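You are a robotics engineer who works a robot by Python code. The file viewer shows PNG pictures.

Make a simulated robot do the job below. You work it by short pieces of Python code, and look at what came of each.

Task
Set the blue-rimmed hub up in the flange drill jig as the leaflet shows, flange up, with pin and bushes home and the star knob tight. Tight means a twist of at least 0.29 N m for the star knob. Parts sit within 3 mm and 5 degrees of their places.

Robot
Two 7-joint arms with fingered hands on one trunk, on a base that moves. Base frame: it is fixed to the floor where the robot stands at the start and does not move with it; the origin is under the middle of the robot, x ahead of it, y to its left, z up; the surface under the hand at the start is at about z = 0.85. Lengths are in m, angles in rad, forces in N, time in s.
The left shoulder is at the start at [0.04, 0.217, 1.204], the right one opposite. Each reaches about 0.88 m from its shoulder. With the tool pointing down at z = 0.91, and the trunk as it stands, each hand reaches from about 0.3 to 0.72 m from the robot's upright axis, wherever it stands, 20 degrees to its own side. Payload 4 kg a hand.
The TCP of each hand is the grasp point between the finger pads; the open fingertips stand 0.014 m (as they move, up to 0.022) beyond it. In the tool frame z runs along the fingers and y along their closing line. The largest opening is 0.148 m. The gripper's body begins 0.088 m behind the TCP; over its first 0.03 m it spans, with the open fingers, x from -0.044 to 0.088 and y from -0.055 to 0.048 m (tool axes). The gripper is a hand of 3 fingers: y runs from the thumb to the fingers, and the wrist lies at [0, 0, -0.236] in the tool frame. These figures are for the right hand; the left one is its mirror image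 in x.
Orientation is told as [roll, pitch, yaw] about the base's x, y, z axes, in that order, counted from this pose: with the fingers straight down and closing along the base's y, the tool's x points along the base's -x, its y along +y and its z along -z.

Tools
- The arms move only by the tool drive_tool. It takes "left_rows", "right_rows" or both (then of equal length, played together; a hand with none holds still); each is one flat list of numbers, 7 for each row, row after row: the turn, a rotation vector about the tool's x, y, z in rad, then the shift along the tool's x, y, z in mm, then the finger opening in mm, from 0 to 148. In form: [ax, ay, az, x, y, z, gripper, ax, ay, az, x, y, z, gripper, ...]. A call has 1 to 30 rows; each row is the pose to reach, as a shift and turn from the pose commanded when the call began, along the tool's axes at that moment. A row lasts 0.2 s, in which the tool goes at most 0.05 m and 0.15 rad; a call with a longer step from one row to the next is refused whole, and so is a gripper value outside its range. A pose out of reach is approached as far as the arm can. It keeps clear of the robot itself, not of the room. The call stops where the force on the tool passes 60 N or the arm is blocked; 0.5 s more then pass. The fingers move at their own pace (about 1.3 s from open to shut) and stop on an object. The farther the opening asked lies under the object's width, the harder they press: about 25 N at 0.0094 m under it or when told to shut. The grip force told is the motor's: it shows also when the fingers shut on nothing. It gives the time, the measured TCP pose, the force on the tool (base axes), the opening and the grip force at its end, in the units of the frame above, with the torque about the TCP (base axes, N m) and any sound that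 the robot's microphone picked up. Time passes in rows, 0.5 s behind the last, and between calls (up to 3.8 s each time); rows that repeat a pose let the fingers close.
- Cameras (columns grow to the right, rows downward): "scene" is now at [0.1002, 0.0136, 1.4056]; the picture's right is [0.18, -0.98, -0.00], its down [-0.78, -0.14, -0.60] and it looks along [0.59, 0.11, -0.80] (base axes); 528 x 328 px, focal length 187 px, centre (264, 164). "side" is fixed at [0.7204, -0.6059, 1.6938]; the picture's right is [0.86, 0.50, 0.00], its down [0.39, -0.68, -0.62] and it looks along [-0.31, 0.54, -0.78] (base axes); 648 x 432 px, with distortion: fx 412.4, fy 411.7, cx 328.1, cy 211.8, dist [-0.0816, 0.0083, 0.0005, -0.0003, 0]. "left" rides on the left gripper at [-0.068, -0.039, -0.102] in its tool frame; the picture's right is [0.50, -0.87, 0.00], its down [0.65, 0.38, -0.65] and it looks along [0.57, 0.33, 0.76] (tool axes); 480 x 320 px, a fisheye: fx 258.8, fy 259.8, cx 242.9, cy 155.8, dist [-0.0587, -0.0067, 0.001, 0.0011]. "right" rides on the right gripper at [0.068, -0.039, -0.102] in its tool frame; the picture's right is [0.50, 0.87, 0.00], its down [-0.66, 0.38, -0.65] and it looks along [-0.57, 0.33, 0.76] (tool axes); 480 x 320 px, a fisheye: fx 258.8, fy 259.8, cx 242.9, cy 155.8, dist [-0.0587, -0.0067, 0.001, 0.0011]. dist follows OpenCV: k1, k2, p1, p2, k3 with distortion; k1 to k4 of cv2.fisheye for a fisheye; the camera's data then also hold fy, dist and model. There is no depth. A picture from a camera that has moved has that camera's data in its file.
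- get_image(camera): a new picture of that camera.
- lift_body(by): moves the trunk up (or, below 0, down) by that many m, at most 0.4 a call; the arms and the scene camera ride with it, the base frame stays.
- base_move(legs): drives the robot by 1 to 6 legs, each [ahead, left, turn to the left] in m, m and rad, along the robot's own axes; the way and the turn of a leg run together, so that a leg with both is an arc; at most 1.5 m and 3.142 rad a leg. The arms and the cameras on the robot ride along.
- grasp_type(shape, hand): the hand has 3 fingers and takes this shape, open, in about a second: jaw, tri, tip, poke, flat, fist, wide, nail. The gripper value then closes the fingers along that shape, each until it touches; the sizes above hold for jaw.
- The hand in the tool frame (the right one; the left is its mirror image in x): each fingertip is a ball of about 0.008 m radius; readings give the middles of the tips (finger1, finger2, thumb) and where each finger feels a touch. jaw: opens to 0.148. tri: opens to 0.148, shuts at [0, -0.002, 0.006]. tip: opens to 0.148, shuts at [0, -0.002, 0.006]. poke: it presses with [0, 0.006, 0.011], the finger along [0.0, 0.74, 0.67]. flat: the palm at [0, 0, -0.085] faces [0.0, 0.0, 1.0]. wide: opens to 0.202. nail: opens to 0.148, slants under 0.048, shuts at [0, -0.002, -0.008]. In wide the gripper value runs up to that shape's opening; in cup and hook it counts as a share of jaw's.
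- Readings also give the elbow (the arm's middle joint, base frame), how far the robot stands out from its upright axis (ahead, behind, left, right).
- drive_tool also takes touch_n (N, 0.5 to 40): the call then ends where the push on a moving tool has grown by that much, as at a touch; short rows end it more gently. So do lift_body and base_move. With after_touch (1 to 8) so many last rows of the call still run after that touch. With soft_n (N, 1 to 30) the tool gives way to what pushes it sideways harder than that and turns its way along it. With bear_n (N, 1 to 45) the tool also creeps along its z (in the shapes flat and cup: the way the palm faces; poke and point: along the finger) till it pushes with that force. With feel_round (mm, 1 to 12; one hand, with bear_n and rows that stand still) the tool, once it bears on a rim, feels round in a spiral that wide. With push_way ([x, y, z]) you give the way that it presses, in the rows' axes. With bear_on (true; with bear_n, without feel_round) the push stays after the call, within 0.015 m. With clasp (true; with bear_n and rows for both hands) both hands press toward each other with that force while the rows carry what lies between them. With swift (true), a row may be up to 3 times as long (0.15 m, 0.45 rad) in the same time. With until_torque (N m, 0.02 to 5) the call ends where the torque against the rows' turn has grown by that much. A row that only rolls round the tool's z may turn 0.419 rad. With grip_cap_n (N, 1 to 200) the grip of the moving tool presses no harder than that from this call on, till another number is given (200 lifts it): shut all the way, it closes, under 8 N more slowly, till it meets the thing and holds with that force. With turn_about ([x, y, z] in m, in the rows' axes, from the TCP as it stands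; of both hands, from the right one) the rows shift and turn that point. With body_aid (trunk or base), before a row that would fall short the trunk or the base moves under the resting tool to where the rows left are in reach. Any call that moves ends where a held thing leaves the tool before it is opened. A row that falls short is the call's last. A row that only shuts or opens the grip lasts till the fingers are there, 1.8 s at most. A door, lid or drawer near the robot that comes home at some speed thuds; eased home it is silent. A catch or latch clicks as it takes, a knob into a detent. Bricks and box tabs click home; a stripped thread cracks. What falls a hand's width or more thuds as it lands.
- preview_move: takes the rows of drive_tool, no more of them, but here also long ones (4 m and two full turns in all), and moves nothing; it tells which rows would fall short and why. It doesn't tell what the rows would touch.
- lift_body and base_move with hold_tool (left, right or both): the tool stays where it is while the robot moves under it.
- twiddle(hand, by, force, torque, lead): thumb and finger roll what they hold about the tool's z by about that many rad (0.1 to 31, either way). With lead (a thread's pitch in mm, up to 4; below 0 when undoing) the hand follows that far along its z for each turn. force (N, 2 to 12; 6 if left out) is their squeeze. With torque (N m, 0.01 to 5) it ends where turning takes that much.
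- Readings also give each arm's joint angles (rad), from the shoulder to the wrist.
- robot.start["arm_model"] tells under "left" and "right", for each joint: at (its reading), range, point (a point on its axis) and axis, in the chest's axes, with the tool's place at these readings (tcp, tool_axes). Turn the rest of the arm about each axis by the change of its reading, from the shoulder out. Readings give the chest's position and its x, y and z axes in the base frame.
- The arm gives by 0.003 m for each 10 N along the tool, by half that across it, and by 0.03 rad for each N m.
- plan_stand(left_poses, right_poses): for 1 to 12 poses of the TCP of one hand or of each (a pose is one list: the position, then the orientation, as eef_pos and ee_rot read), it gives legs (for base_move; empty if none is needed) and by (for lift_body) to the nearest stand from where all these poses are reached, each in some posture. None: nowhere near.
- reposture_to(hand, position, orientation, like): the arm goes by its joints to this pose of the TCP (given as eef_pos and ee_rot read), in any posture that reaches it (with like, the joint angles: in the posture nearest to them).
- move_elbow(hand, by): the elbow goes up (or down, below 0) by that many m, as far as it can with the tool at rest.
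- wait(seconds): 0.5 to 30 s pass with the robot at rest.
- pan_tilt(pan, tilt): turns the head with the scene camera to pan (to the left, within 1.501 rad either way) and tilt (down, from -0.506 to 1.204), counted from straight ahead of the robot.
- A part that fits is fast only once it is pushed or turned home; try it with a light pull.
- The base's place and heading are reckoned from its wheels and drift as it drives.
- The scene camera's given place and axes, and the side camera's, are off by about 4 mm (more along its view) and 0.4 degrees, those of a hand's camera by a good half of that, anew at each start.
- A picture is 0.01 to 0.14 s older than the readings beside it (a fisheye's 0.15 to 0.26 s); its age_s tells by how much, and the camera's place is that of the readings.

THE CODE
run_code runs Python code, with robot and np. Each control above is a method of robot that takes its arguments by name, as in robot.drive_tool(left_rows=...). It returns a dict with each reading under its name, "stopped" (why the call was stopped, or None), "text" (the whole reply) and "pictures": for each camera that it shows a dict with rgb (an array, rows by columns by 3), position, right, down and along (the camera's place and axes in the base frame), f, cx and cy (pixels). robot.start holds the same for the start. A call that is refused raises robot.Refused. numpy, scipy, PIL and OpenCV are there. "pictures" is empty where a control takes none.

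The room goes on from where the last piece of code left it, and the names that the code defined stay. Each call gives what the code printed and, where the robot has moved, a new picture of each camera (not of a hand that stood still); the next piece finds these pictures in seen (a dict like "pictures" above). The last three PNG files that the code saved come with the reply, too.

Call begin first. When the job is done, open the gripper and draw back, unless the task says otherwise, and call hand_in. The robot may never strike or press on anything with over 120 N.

Request:
begin()

```text
The code runs in /workdir/runs/start0.
time_s: 0.0
left_eef_pos: [0.5147, 0.2166, 1.2001]
left_ee_rot: [0.0, 0.0, 0.0]
left_ft_force: [0.2, 0.7, -0.3]
left_torque: [-0.01, 0.0, 0.0]
left_width: 0.1476
left_gripper_force: 0.1
left_shape: jaw
left_fingertips: [[-0.0714, 0.0409, 0.0066], [0.0712, 0.0413, 0.0057], [0.0004, -0.0822, 0.0064]]
left_joint angles: [2.107, 0.613, -1.696, 1.459, -1.97, 2.26, -1.517]
left_elbow: [0.3127, 0.403, 1.3625]
right_eef_pos: [0.3416, -0.1732, 1.1652]
right_ee_rot: [0.003, 0.002, -0.003]
right_ft_force: [0.4, 0.6, -0.2]
right_torque: [-0.01, 0.02, 0.0]
right_width: 0.1477
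right_gripper_force: 0.0
right_shape: jaw
right_fingertips: [[0.0712, 0.0406, 0.0053], [-0.0711, 0.0417, 0.0065], [-0.0002, -0.0827, 0.0049]]
right_joint angles: [1.871, 0.712, -1.194, 2.183, -1.948, 2.403, 2.262]
right_elbow: [0.3178, -0.4321, 1.2999]
trunk travel left (down, up): [-0.375, 0.131]
robot x, y, heading: [-0.0022, 0.0025, -0.0]
stands out: [0.608, 0.276, 0.474, 0.507]
chest position: [0.0053, -0.0001, 1.2026]
chest axes: [[1.0, 0.0, -0.0044], [0.0, 1.0, 0.0], [0.0044, 0.0, 1.0]]
head pan, tilt: [0.182, 0.918]
at 0 s; pictures: scene, right, left, side
```

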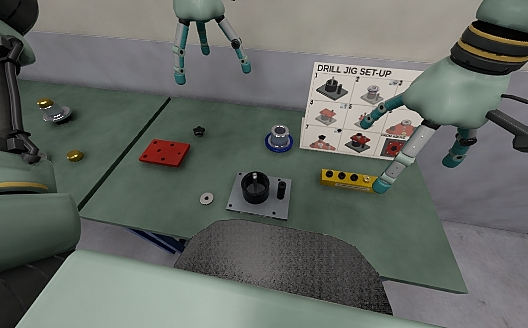

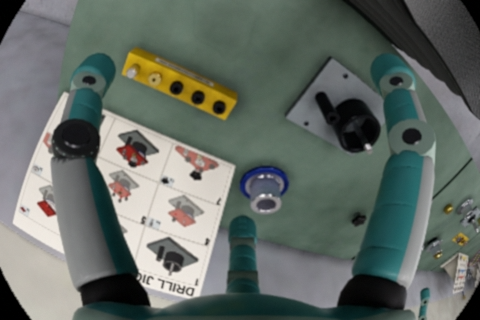

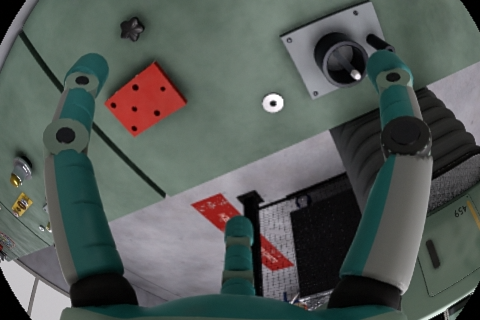

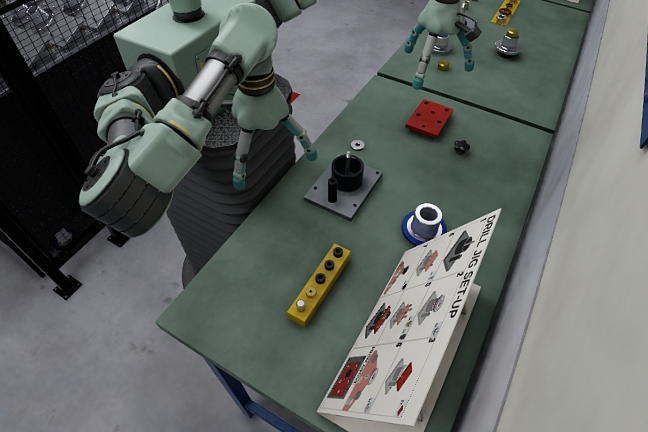

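```python
import numpy as np, cv2
from PIL import Image
print(robot.start.keys())
for k,v in robot.start['pictures'].items():
    print(k,{a:(b if a!='rgb' else b.shape) for a,b in v.items()})
def crop(pic,box,s,name):
    im=Image.fromarray(np.asarray(pic['rgb']).astype(np.uint8)).crop(box)
    im=im.resize((im.width*s,im.height*s),Image.LANCZOS); im.save(name)
P=robot.start['pictures']
crop(P['scene'],(290,50,440,200),6,'a.png')
crop(P['side'],(280,190,520,432),4,'b.png')
crop(P['right'],(0,30,260,310),4,'c.png')
print(robot.start['arm_model'])
```

```text
dict_keys(['stopped', 'text', 'time_s', 'left_eef_pos', 'left_ee_rot', 'left_ft_force', 'left_torque', 'left_width', 'left_gripper_force', 'left_shape', 'left_fingertips', 'left_joint angles', 'left_elbow', 'right_eef_pos', 'right_ee_rot', 'right_ft_force', 'right_torque', 'right_width', 'right_gripper_force', 'right_shape', 'right_fingertips', 'right_joint angles', 'right_elbow', 'trunk travel left (down, up)', 'robot x, y, heading', 'stands out', 'chest position', 'chest axes', 'head pan, tilt', 'pictures', 'arm_model'])
scene {'position': array([0.1002, 0.0136, 1.4056]), 'right': array([ 1.808e-01, -9.835e-01, -8.000e-04]), 'down': array([-0.7836, -0.1436, -0.6044]), 'along': array([ 0.5943,  0.1099, -0.7967]), 'f': 186.7, 'cx': 264.0, 'cy': 164.0, 'age_s': 0.019, 'rgb': (328, 528, 3)}
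right {'position': array([ 0.2749, -0.2118,  1.2661]), 'right': array([-0.4983,  0.867 ,  0.0018]), 'down': array([0.6574, 0.3764, 0.6527]), 'along': array([ 0.5652,  0.3265, -0.7576]), 'f': 258.8, 'cx': 242.9, 'cy': 155.8, 'fy': 259.8, 'dist': array([-0.0587, -0.0067,  0.001 ,  0.0011]), 'model': 'fisheye', 'age_s': 0.222, 'rgb': (320, 480, 3)}
left {'position': array([0.582 , 0.1758, 1.3   ]), 'right': array([-0.5006, -0.8656,  0.0013]), 'down': array([-0.6542,  0.3793,  0.6544]), 'along': array([-0.567 ,  0.3268, -0.7561]), 'f': 258.8, 'cx': 242.9, 'cy': 155.8, 'fy': 259.8, 'dist': array([-0.0587, -0.0067,  0.001 ,  0.0011]), 'model': 'fisheye', 'age_s': 0.224, 'rgb': (320, 480, 3)}
side {'position': array([ 0.7204, -0.6059,  1.6938]), 'right': array([0.8647, 0.5023, 0.    ]), 'down': array([ 0.393 , -0.6764, -0.6229]), 'along': array([-0.3129,  0.5386, -0.7823]), 'f': 412.4, 'cx': 328.1, 'cy': 211.8, 'fy': 411.7, 'dist': array([-0.0816,  0.0083,  0.0005, -0.0003,  0.    ]), 'model': 'radial', 'age_s': 0.033, 'rgb': (432, 648, 3)}
{'left': {'at': [2.10679, 0.61191, -1.69576, 1.45962, -1.97065, 2.26038, -1.51721], 'range': [[-1.15192, 2.96706], [-0.40143, 2.56563], [-2.56563, 2.56563], [0.03491, 2.51327], [-2.86234, 2.86234], [-2.86234, 2.86234], [-3.00197, 3.00197]], 'point': [[0.0347, 0.1464, 0.001], [0.0347, 0.2166, 0.001], [0.1116, 0.2795, 0.0471], [0.3077, 0.4019, 0.1604], [0.3826, 0.3557, 0.193], [0.5011, 0.2153, 0.2368], [0.5015, 0.2153, 0.1818]], 'axis': [[0.0, -1.0, 0.0], [-0.5145, 0.0, 0.8575], [-0.7019, -0.5744, -0.4212], [0.4491, 0.1021, -0.8876], [-0.6273, 0.7435, -0.2319], [0.0424, 0.8646, 0.5006], [-0.008, -0.0001, 1.0]], 'slides': [False, False, False, False, False, False, False], 'tcp': [0.503, 0.2153, 0.0011], 'tool_axes': [[-1.0, 0.0, -0.008], [0.0,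 1.0, 0.0001], [0.008, 0.0001, -1.0]]}, 'right': {'at': [1.87152, 0.71175, -1.19433, 2.18288, -1.94709, 2.40332, 2.26177], 'range': [[-1.15192, 2.96706], [-0.40143, 2.56563], [-2.56563, 2.56563], [0.03491, 2.51327], [-2.86234, 2.86234], [-2.86234, 2.86234], [-3.00197, 3.00197]], 'point': [[0.0347, -0.1464, 0.001], [0.0347, -0.2166, 0.001], [0.1139, -0.2881, 0.0259], [0.3126, -0.434, 0.1001], [0.3357, -0.3533, 0.1421], [0.3298, -0.1735, 0.1998], [0.3302, -0.1734, 0.1448]], 'axis': [[0.0, -1.0, 0.0], [0.3004, 0.0, -0.9538], [0.7222, -0.6532, 0.2275], [-0.5084, -0.2784, 0.8149], [-0.0311, 0.9516, 0.3057], [-0.5468, 0.6693, -0.503], [0.007, 0.0015, -1.0]], 'slides': [False, False, False, False, False, False, False], 'tcp': [0.3315, -0.1732, -0.0359], 'tool_axes': [[-1.0, 0.0022, -0.007], [0.0021, 1.0, 0.0015], [0.007, 0.0015, -1.0]]}}
at 0 s; pictures: a.png, b.png, c.png
```

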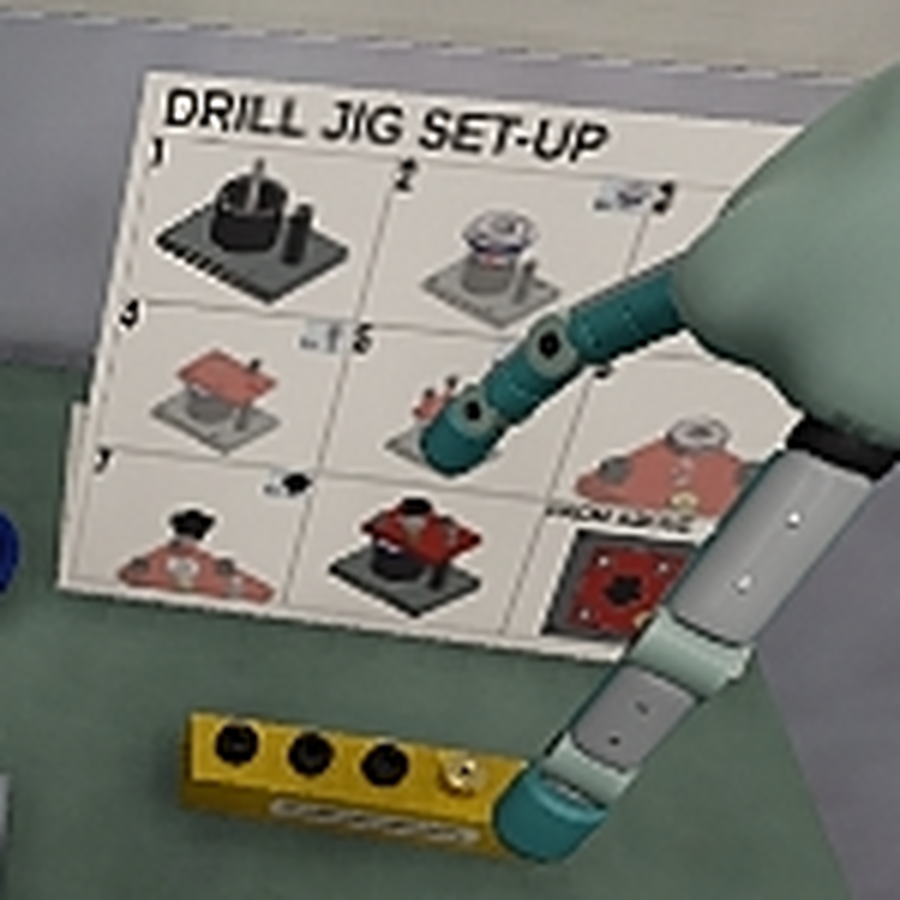

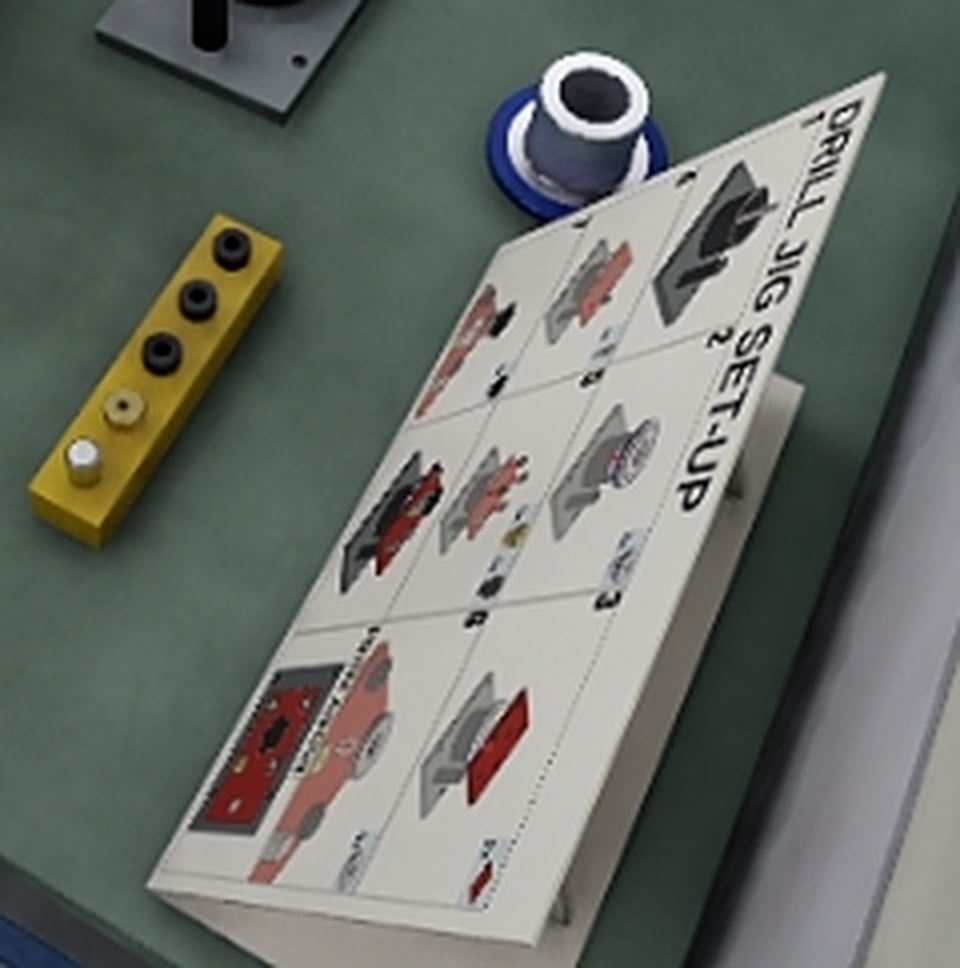

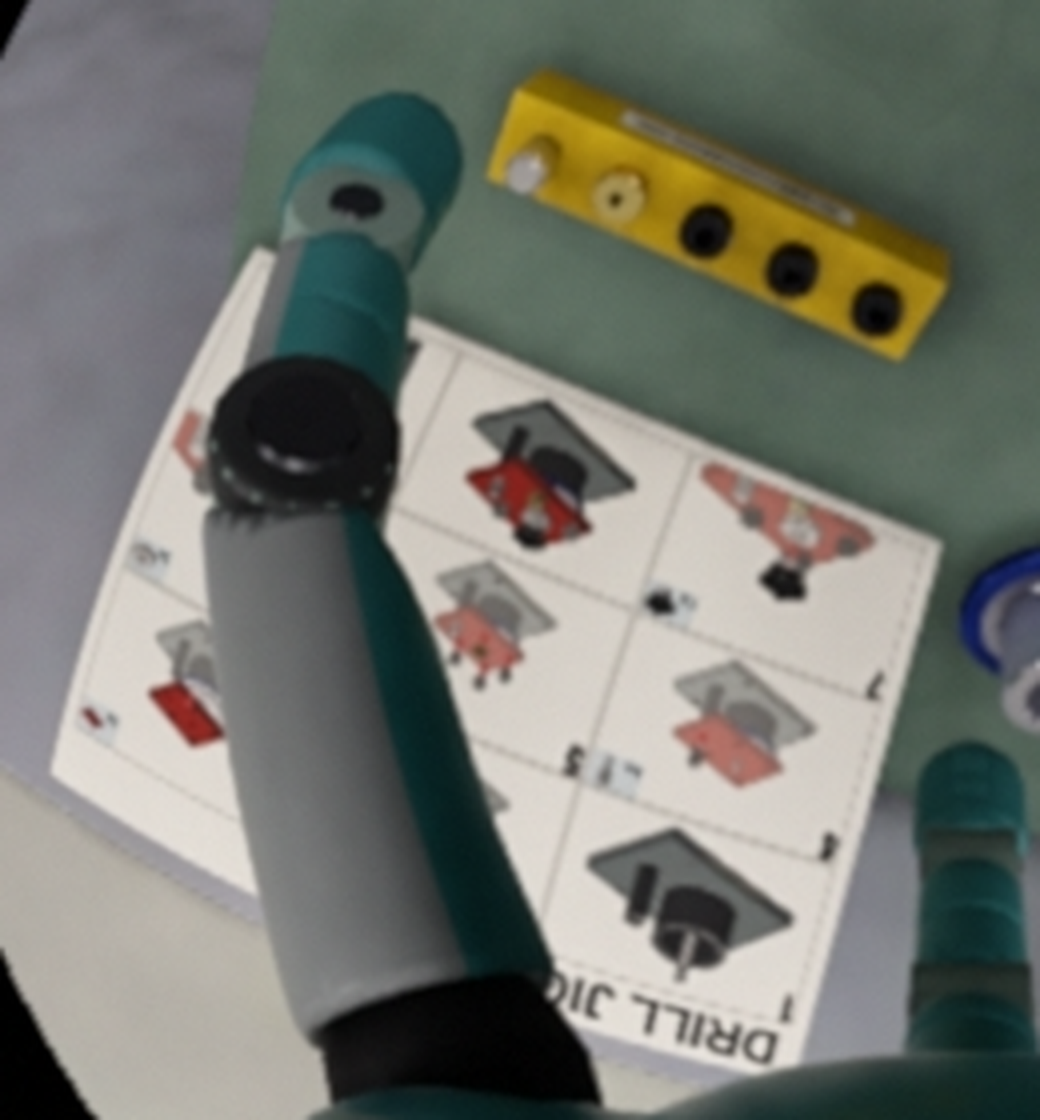

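```python
from scipy.spatial.transform import Rotation as Rot
from scipy.optimize import least_squares
R0=np.diag([-1.,1,-1])
def rpy2R(r): return Rot.from_euler('xyz',r).as_matrix()@R0
def R2rpy(R): return Rot.from_matrix(R@R0).as_euler('xyz')
def camR(p): return np.array([p['right'],p['down'],p['along']]).T
def ray(p,uv):
    K=np.array([[p['f'],0,p['cx']],[0,p.get('fy',p['f']),p['cy']],[0,0,1.]])
    pt=np.array([[uv]],float)
    m=p.get('model')
    if m=='fisheye': n=cv2.fisheye.undistortPoints(pt,K,np.array(p['dist'],float))[0,0]
    elif m: n=cv2.undistortPoints(pt,K,np.array(p['dist'],float))[0,0]
    else: n=np.array([(uv[0]-p['cx'])/p['f'],(uv[1]-p['cy'])/p['f']])
    d=camR(p)@np.array([n[0],n[1],1.]); return np.array(p['position']),d/np.linalg.norm(d)
def proj(p,X):
    X=np.atleast_2d(X); c=(X-np.array(p['position']))@camR(p)
    fy=p.get('fy',p['f']); m=p.get('model')
    if m=='fisheye':
        r=np.hypot(c[:,0],c[:,1]); th=np.arctan2(r,c[:,2]); k=p['dist']
        td=th*(1+k[0]*th**2+k[1]*th**4+k[2]*th**6+k[3]*th**8)
        x=c[:,0]/np.maximum(r,1e-9)*td; y=c[:,1]/np.maximum(r,1e-9)*td
    else:
        x=c[:,0]/c[:,2]; y=c[:,1]/c[:,2]
        if m:
            k=p['dist']; r2=x*x+y*y; s=1+k[0]*r2+k[1]*r2**2+k[4]*r2**3
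            x,y=x*s+2*k[2]*x*y+k[3]*(r2+2*x*x), y*s+k[2]*(r2+2*y*y)+2*k[3]*x*y
    return np.stack([p['f']*x+p['cx'],fy*y+p['cy']],1)
def onz(p,uv,z):
    o,d=ray(p,uv); return o+d*(z-o[2])/d[2]
def tri(obs):
    A=np.zeros((3,3));b=np.zeros(3);rs=[ray(p,uv) for p,uv in obs]
    for o,d in rs:
        M=np.eye(3)-np.outer(d,d);A+=M;b+=M@o
    X=np.linalg.solve(A,b)
    return X,[round(float(np.linalg.norm(np.cross(X-o,d)))*1000,1) for o,d in rs]
np.set_printoptions(precision=4,suppress=True,linewidth=150)
print('washer',tri([(P['scene'],(206.5,198.5)),(P['side'],(358,145)),(P['left'],(273,102.5))]))
print('hubtop',tri([(P['scene'],(280,130.5)),(P['side'],(428,214)),(P['right'],(266,203.5))]))
print('knob',tri([(P['scene'],(199,130)),(P['side'],(462,146)),(P['left'],(132,28)),(P['right'],(359,219))]))
print('stud',tri([(P['scene'],(254,175)),(P['side'],(348,154)),(P['left'],(357,76)),(P['right'],(369,149))]))
print('plate',tri([(P['scene'],(165,152)),(P['side'],(429,117)),(P['left'],(146,99))]))
print('brass',tri([(P['scene'],(367,179)),(P['side'],(311,292)),(P['right'],(155,79))]))
print('leaf TL',tri([(P['scene'],(314,62)),(P['side'],(501,208)),(P['right'],(200,296))]))
print('leaf BL',tri([(P['scene'],(300,147.5)),(P['side'],(405,251)),(P['right'],(235,166))]))
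print('leaf TR',tri([(P['side'],(413,426)),(P['right'],(13,223))]))
print('leaf BR',tri([(P['side'],(317,411)),(P['right'],(65,92))]))
```

```text
washer (array([0.3359, 0.2461, 0.8528]), [4.2, 5.9, 2.3])
hubtop (array([0.6236, 0.0462, 0.9211]), [4.7, 4.8, 0.1])
knob (array([0.6123, 0.3773, 0.8752]), [6.8, 5.6, 2.5, 3.6])
stud (array([0.3809, 0.0922, 0.9646]), [4.7, 7.0, 2.3, 1.7])
plate (array([0.4799, 0.4526, 0.8759]), [6.9, 6.3, 5.1])
brass (array([ 0.4818, -0.2587,  0.8909]), [3.1, 5.6, 2.6])
leaf TL (array([ 0.76  , -0.0337,  1.111 ]), [6.5, 2.2, 4.8])
leaf BL (array([ 0.6099, -0.0383,  0.86  ]), [3.5, 4.7, 1.3])
leaf TR (array([ 0.7633, -0.4557,  1.1137]), [2.9, 2.9])
leaf BR (array([ 0.6128, -0.4552,  0.8543]), [4.1, 4.1])
at 0 s; pictures: none, as the robot has not moved
```

```python
S={'r':robot.start}
G={'left':148.,'right':148.}
def upd(r):
    if 'left_eef_pos' in r: S['r']=r
    return r
def pose(h):
    r=S['r']; return np.array(r[h+'_eef_pos']),rpy2R(r[h+'_ee_rot'])
def show(h=None,r=None):
    r=r or S['r']
    for hh in ([h] if h else ['left','right']):
        print(hh,'p',r[hh+'_eef_pos'],'rpy',r[hh+'_ee_rot'],'F',r[hh+'_ft_force'],'T',r[hh+'_torque'],'w',r[hh+'_width'],'gf',r[hh+'_gripper_force'],'q',r[hh+'_joint angles'])
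    if r.get('stopped'): print('STOPPED:',r['stopped'])
def extra(r=None):
    r=r or S['r']
    keys=('time_s','left_eef','left_ee_','left_ft','left_torque','left_width','left_gripper_f','left_shape','left_fingertips','left_joint','left_elbow','right_eef','right_ee_','right_ft','right_torque','right_width','right_gripper_f','right_shape','right_fingertips','right_joint','right_elbow','trunk travel','robot x','stands out','chest','head pan')
    for l in r['text'].split('\n'):
        if l.strip() and not l.startswith(keys): print('  |',l)
def mkrows(h,p,R=None,g=None,step=0.035,astep=0.12,n=None,hold=0):
    p0,Rc=pose(h)
    if R is None: R=Rc
    if p is None: p=p0
    if g is None: g=G[h]
    d=Rc.T@(np.array(p)-p0); rv=Rot.from_matrix(Rc.T@R).as_rotvec()
    if n is None: n=int(max(1,np.ceil(np.linalg.norm(d)/step),np.ceil(np.linalg.norm(rv)/astep)))
    rows=[list(rv*i/n)+list(d*1000*i/n)+[g] for i in range(1,n+1)]
    rows+= [rows[-1]]*hold
    return rows
def flat(rows): return [float(x) for r in rows for x in r]
def drive(h,rows,**kw):
    r=upd(robot.drive_tool(**{h+'_rows':flat(rows)},**kw)); G[h]=rows[-1][6]; return r
def goto(h,p=None,R=None,g=None,step=0.035,astep=0.12,n=None,hold=0,quiet=False,**kw):
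    p0,Rc=pose(h)
    if p is None: p=p0
    if R is None: R=Rc
    while True:
        rows=mkrows(h,p,R,g,step,astep,n,hold)
        r=drive(h,rows[:30],**kw)
        if len(rows)<=30 or r['stopped']: break
    if not quiet: show(h); extra()
    return r
def prev(h,p,R,g=None):
    r=robot.preview_move(**{h+'_rows':flat(mkrows(h,p,R,g,step=0.06,astep=0.25))}); print(r['text']); return r
def Rd(roll=0,pitch=0,yaw=0): return rpy2R(np.radians([roll,pitch,yaw]))
def Ry(a): return Rot.from_euler('y',a,degrees=True).as_matrix()
def Rx(a): return Rot.from_euler('x',a,degrees=True).as_matrix()
def Rz(a): return Rot.from_euler('z',a,degrees=True).as_matrix()
CAM={'right':np.array([0.068,-0.039,-0.102]),'left':np.array([-0.068,-0.039,-0.102])}
def pic(c): 
    r=robot.get_image(camera=c); return r['pictures'][c]
Rl=Ry(-15)@Rd(yaw=-30)
al=Rl@np.array([-0.57,0.33,0.76]); print(al)
C=np.array([0.685,-0.245,0.985])
camp=C-al*0.32; p=camp-Rl@CAM['right']; print(p)
for t in [[0.071,0.041,0.006],[-0.071,0.041,0.006],[0,-0.082,0.006]]:
    q=p+Rl@np.array(t); print(q,(q-C)@np.array([-0.857,0,0.515]))
prev('right',p,Rl)
```

```text
[ 0.8329  0.0008 -0.5636]
[ 0.5206 -0.2455  1.0871]
[ 0.4826 -0.1745  1.0707] 0.21764435373957924
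[ 0.6013 -0.2455  1.1026] 0.13223697974242285
[ 0.4825 -0.3165  1.0707] 0.21765282417246995
every row is in reach
right fingertips at the last pose, as now bent (base frame): [[0.481, -0.174, 1.071], [0.6, -0.245, 1.103], [0.482, -0.316, 1.071]]
at 0 s; pictures: scene, side
```

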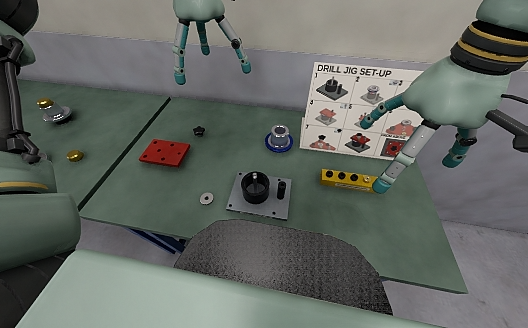

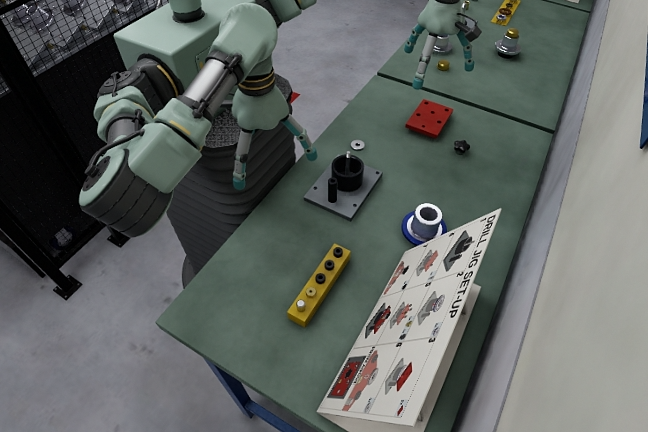

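```python
goto('right',p,Rl)
def rectleaf(pc,name,u0=0,u1=1,v0=0,v1=1,W=1260):
    TL=np.array([0.7615,-0.035,1.112]);TR=np.array([0.7625,-0.4555,1.112]);BL=np.array([0.611,-0.037,0.857])
    H=int(W*(v1-v0)*0.297/((u1-u0)*0.42))
    u,v=np.meshgrid(np.linspace(u0,u1,W),np.linspace(v0,v1,H))
    X=TL+u.reshape(-1,1)*(TR-TL)+v.reshape(-1,1)*(BL-TL)
    uv=proj(pc,X).reshape(H,W,2).astype(np.float32)
    im=cv2.remap(np.asarray(pc['rgb']),uv[...,0],uv[...,1],cv2.INTER_LANCZOS4)
    Image.fromarray(im).save(name); return im
pc=pic('right'); rectleaf(pc,'a.png');
```

```text
right p [0.5207, -0.2466, 1.0861] rpy [0.133, -0.228, -0.54] F [0.4, 0.6, -0.1] T [-0.04, -0.02, -0.01] w 0.1477 gf 0.0 q [1.667, 0.838, -1.332, 1.899, -2.375, 2.124, 2.405]
  | right joints allow a turn about the tool's z of: [0.873, -5.585]
at 2 s; pictures: scene, right, side, a.png
```

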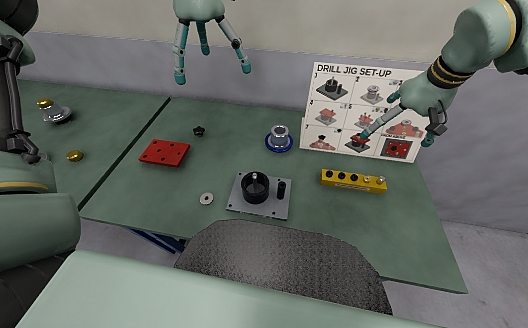

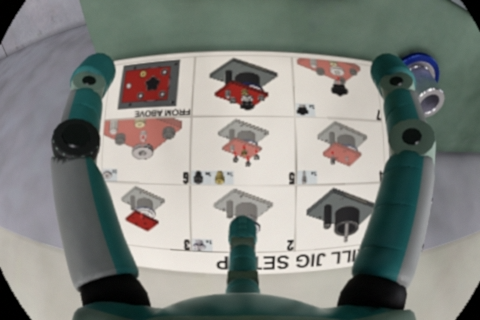

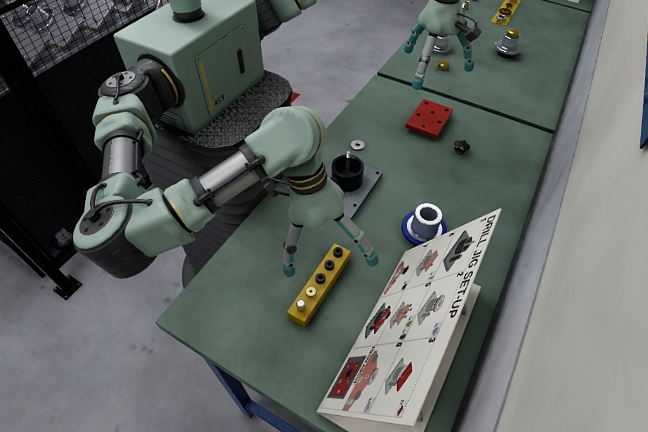

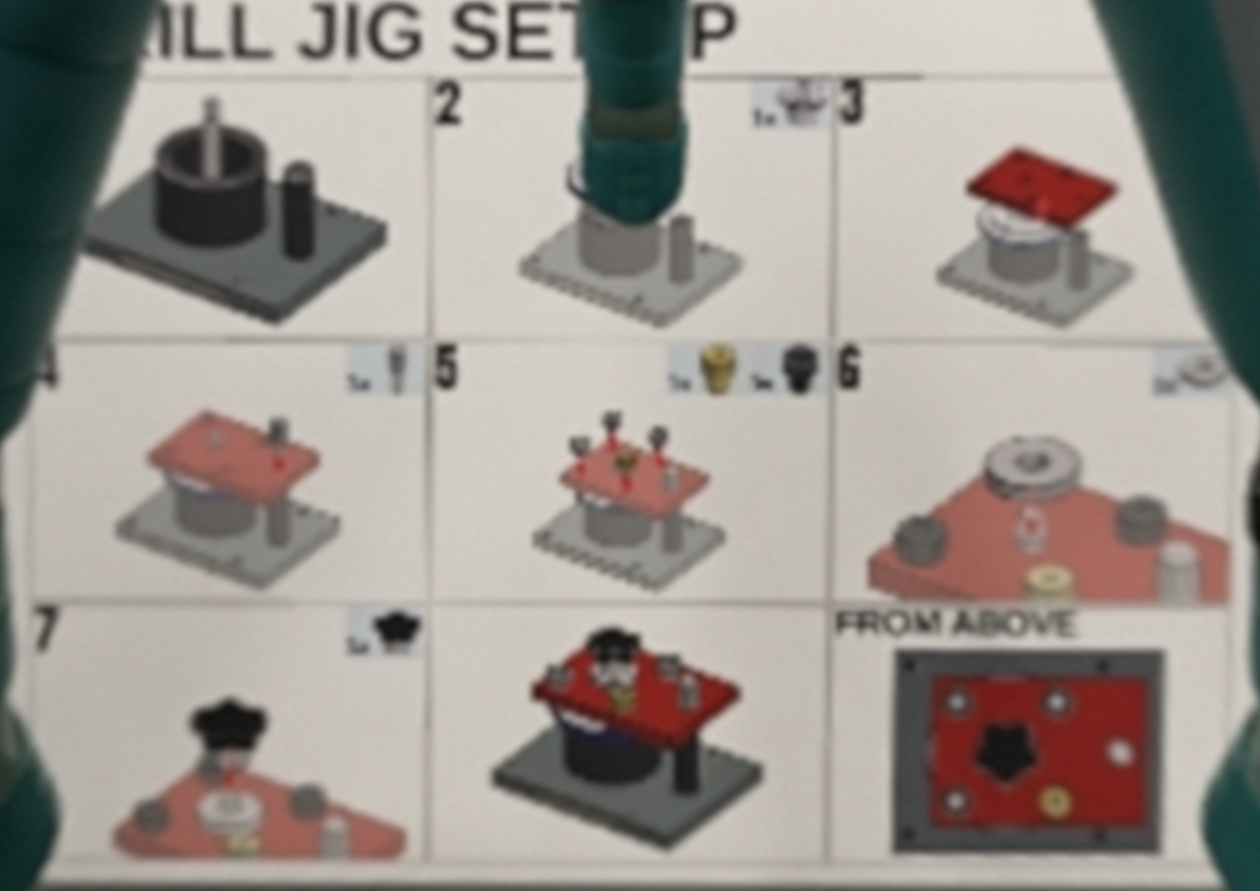

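```python
TL=np.array([0.7615,-0.035,1.112]);TR=np.array([0.7625,-0.4555,1.112]);BL=np.array([0.611,-0.037,0.857])
nL=np.array([-0.861,0,0.508])
def leafview(u,v,d,R):
    Cc=TL+u*(TR-TL)+v*(BL-TL)
    al=R@np.array([-0.57,0.33,0.76]); p=Cc-al*d-R@CAM['right']
    cl=[((p+R@np.array(t))-Cc)@nL for t in [[0.071,0.041,0.006],[-0.071,0.041,0.006],[0,-0.082,0.006]]]
    zs=[(p+R@np.array(t))[2] for t in [[0.071,0.041,0.006],[-0.071,0.041,0.006],[0,-0.082,0.006]]]
    print(p,cl,zs); return p
p=leafview(0.66,0.30,0.245,Rl); goto('right',p,Rl); pc=pic('right'); rectleaf(pc,'a.png',0.33,1.0,0.05,0.7)
p=leafview(0.66,0.72,0.245,Rl); goto('right',p,Rl); pc=pic('right'); rectleaf(pc,'b.png',0.33,1.0,0.35,1.0);
```

```text
[ 0.6151 -0.3135  1.0954] [np.float64(0.1425953567582105), np.float64(0.05649004249569733), np.float64(0.14260389641060664)] [np.float64(1.0789512787454434), np.float64(1.1107797080074093), np.float64(1.0789481221026214)]
right p [0.6146, -0.3112, 1.0956] rpy [0.131, -0.228, -0.538] F [0.3, -0.2, -0.5] T [-0.03, 0.0, 0.02] w 0.1477 gf 0.0 q [1.702, 0.775, -1.388, 1.422, -2.353, 2.019, 2.056]
  | right joints allow a turn about the tool's z of: [1.222, -5.236]
[ 0.5519 -0.3144  0.9883] [np.float64(0.14259535675821047), np.float64(0.05649004249569729), np.float64(0.1426038964106066)] [np.float64(0.9718512787454434), np.float64(1.0036797080074094), np.float64(0.9718481221026214)]
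right p [0.5523, -0.3131, 0.9874] rpy [0.133, -0.23, -0.538] F [0.0, 0.3, 0.7] T [0.01, 0.01, -0.03] w 0.1477 gf 0.0 q [1.435, 0.942, -1.326, 1.787, -2.412, 1.864, 2.32]
  | right joints allow a turn about the tool's z of: [1.047, -5.585]
at 5 s; pictures: scene, right, side, a.png, b.png
```

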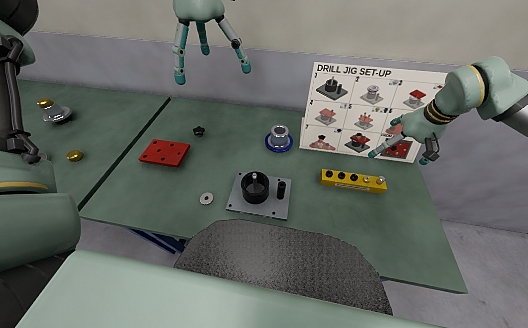

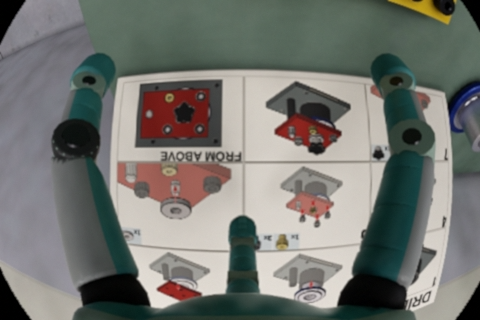

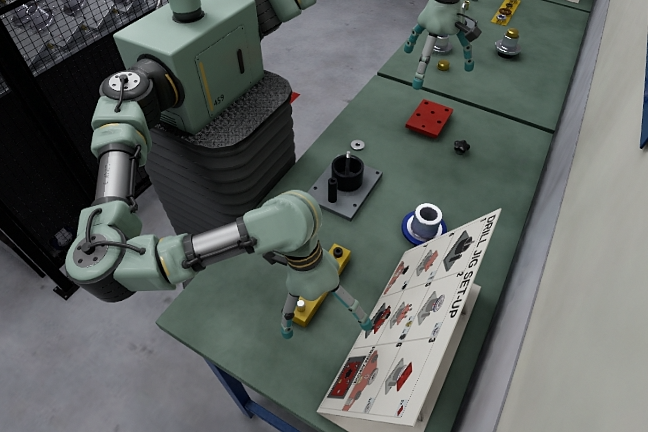

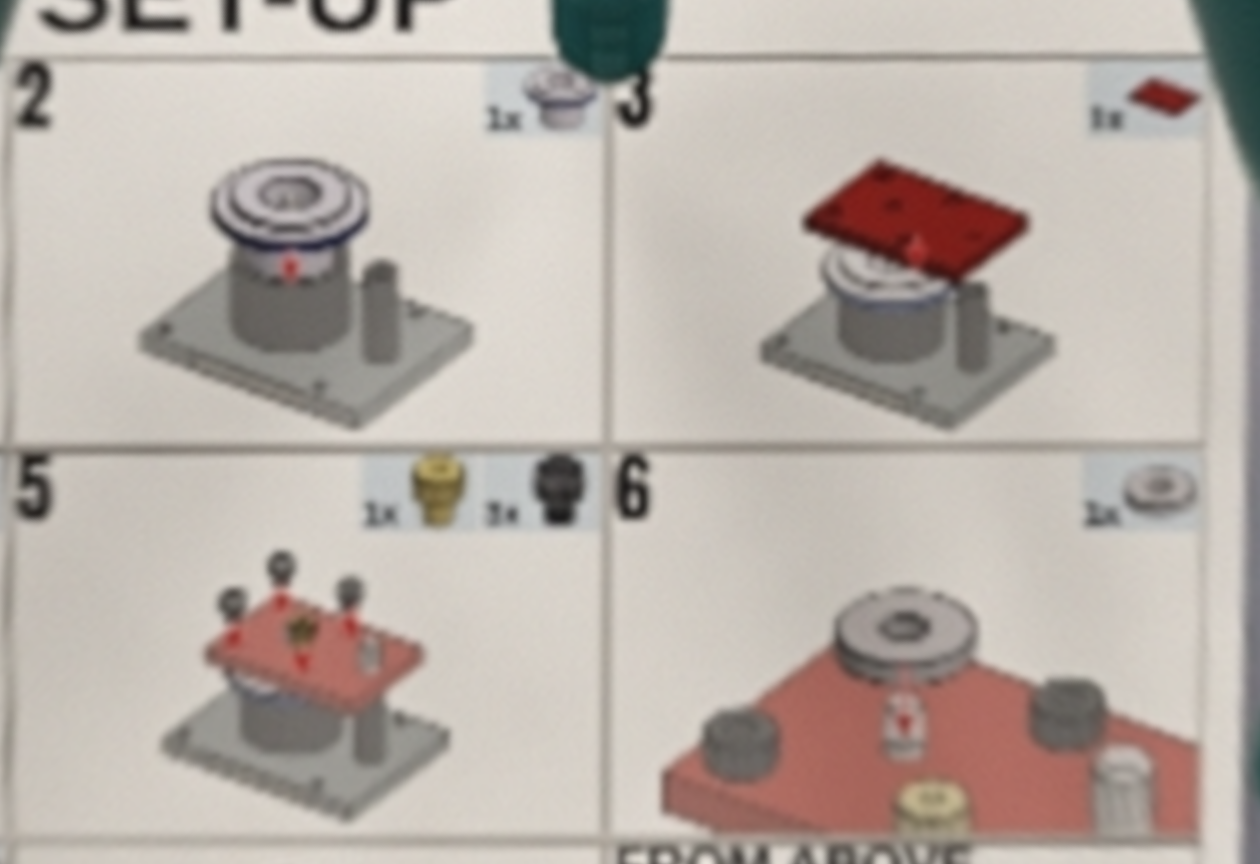

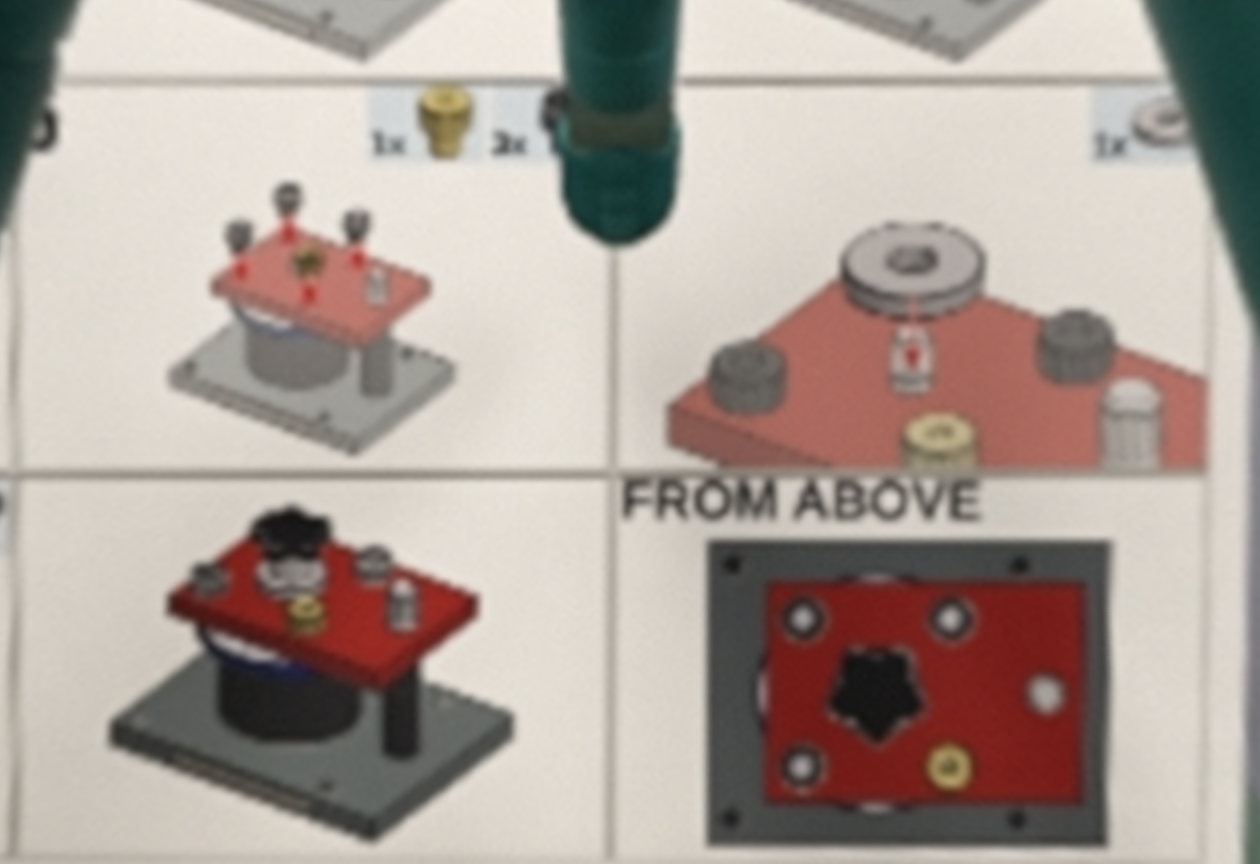

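```python
DB={}
def snap(h,name):
    pc=dict(pic(h)); 
    if h in ('left','right'): pc['tool']=pose(h)
    pc['cam']=h; DB[name]=pc; return pc
def aimp(h,X,d,R):
    a=np.array([-0.57 if h=='right' else 0.57,0.33,0.76]); return np.array(X)-R@a*d-R@CAM[h]
goto('right',[0.48,-0.28,1.08],Rd(yaw=-30))
R=Rd(yaw=-30); p=aimp('right',[0.485,-0.21,0.88],0.23,R); print(p); goto('right',p,R); snap('right','rack1')
R=Rd(yaw=0); p=aimp('left',[0.50,0.44,0.87],0.25,R); print(p); goto('left',p+[0,0,0.08],R); goto('left',p,R); snap('left','plate1')
crop(DB['rack1'],(90,40,390,240),4,'a.png');crop(DB['plate1'],(90,40,390,240),4,'b.png')
```

```text
right p [0.4786, -0.2816, 1.0828] rpy [0.004, 0.005, -0.523] F [0.1, -0.3, 0.9] T [0.02, 0.0, 0.0] w 0.1477 gf 0.0 q [1.721, 0.885, -1.405, 1.791, -2.246, 2.292, 2.194]
  | right joints allow a turn about the tool's z of: [1.222, -5.236]
[ 0.4119 -0.2104  0.9528]
right p [0.414, -0.2115, 0.9528] rpy [0.0, 0.003, -0.524] F [0.0, -0.4, 0.3] T [-0.01, 0.01, 0.02] w 0.1477 gf 0.0 q [1.358, 0.838, -1.337, 2.143, -2.375, 2.112, 2.656]
  | right joints allow a turn about the tool's z of: [0.698, -5.934]
[0.5745 0.3965 0.958 ]
left p [0.5733, 0.3958, 1.038] rpy [0.0, 0.002, 0.0] F [0.0, -0.2, -0.2] T [0.01, -0.01, 0.04] w 0.1476 gf 0.1 q [1.836, 0.84, -1.808, 1.23, -2.025, 1.939, -1.827]
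  | left joints allow a turn about the tool's z of: [1.222, -5.236]
left p [0.5737, 0.3971, 0.9598] rpy [0.002, -0.002, 0.0] F [0.4, -0.3, 0.2] T [0.0, -0.03, 0.02] w 0.1476 gf 0.0 q [1.669, 0.859, -1.77, 1.258, -2.023, 1.765, -1.728]
  | left joints allow a turn about the tool's z of: [1.222, -5.061]
at 13 s; pictures: scene, right, left, side, a.png, b.png
```

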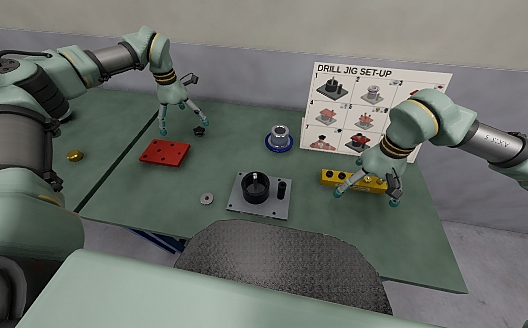

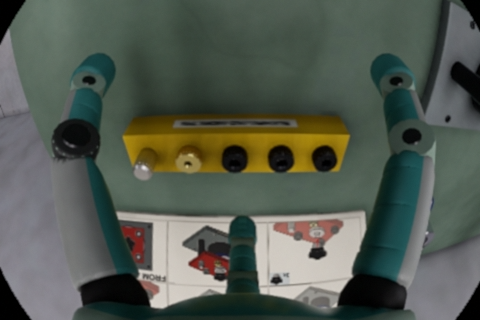

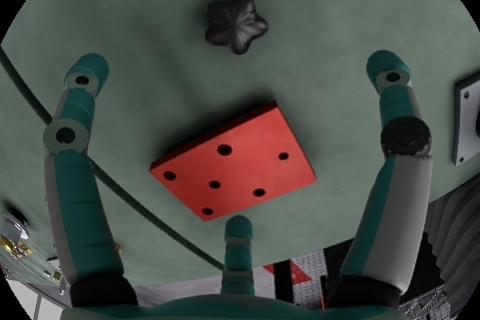

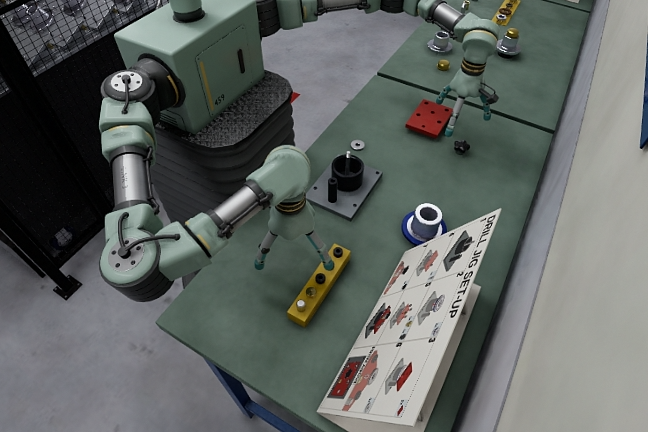

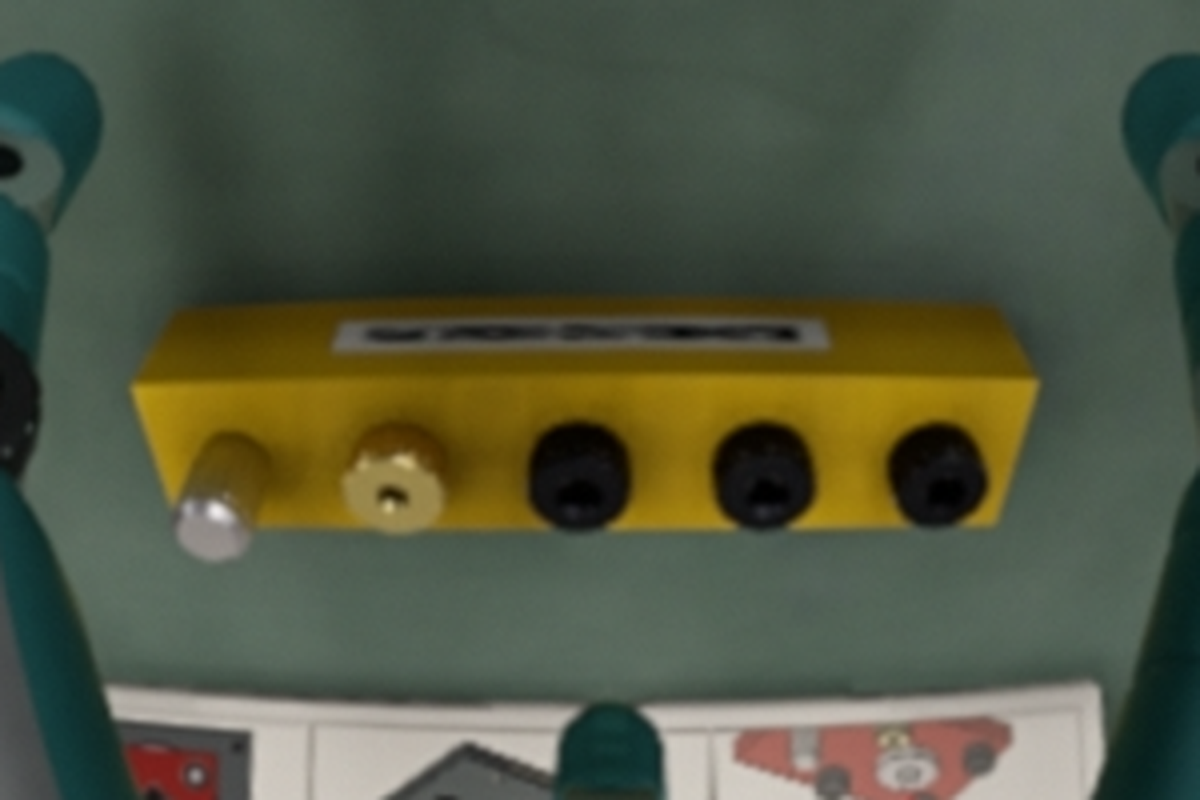

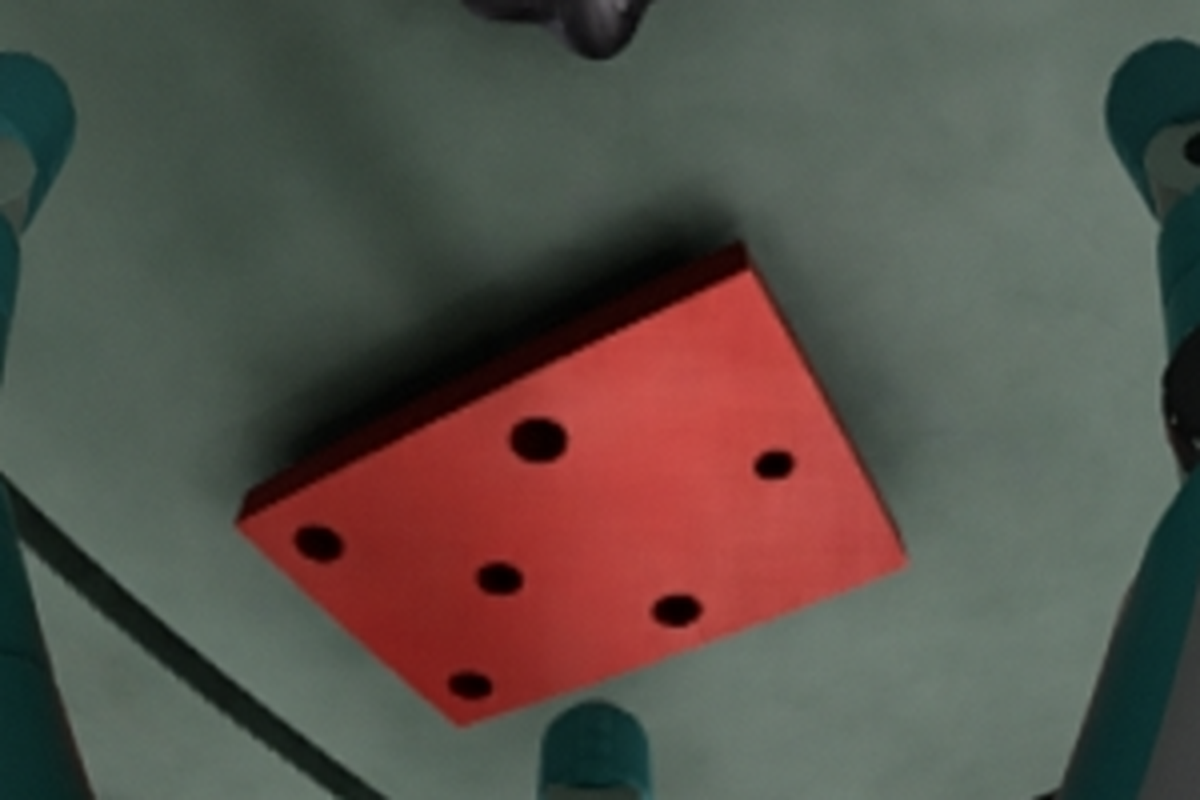

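```python
Xp=np.array([0.485,0.45,0.875])
for i,yaw in enumerate([60,120,180]):
    R=Rd(yaw=yaw); p=aimp('left',Xp,0.23,R); 
    goto('left',p,R,astep=0.14); snap('left','plate%d'%(i+2))
def tile(names,box,s,name,cols=2):
    ims=[Image.fromarray(np.asarray(DB[n]['rgb'])).crop(box) for n in names]
    w,h=ims[0].width*s,ims[0].height*s
    rows=(len(ims)+cols-1)//cols
    T=Image.new('RGB',(w*cols,h*rows))
    for i,im in enumerate(ims): T.paste(im.resize((w,h),Image.LANCZOS),((i%cols)*w,(i//cols)*h))
    T.save(name)
tile(['plate1','plate2','plate3','plate4'],(120,70,370,250),3,'a.png')
```

```text
left p [0.5478, 0.4854, 0.9464] rpy [-0.004, 0.006, 1.05] F [-0.1, 0.2, 0.9] T [0.01, -0.04, -0.01] w 0.1476 gf 0.1 q [1.599, 0.988, -1.689, 1.166, -2.075, 1.794, -0.906]
  | left joints allow a turn about the tool's z of: [2.094, -4.189]
left p [0.4883, 0.5243, 0.9478] rpy [-0.007, 0.0, 2.095] F [0.6, -0.2, 0.4] T [0.0, 0.02, 0.02] w 0.1476 gf 0.0 q [1.534, 1.19, -1.573, 1.374, -2.166, 1.847, 0.126]
  | left joints allow a turn about the tool's z of: [3.142, -3.142]
left p [0.4212, 0.4874, 0.9483] rpy [-0.006, -0.002, 3.141] F [0.3, -0.3, 0.5] T [-0.04, 0.02, -0.01] w 0.1476 gf 0.1 q [1.403, 1.346, -1.422, 1.749, -2.227, 1.901, 1.36]
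  | left joints allow a turn about the tool's z of: [4.363, -1.745]
at 19 s; pictures: scene, left, side, a.png
```

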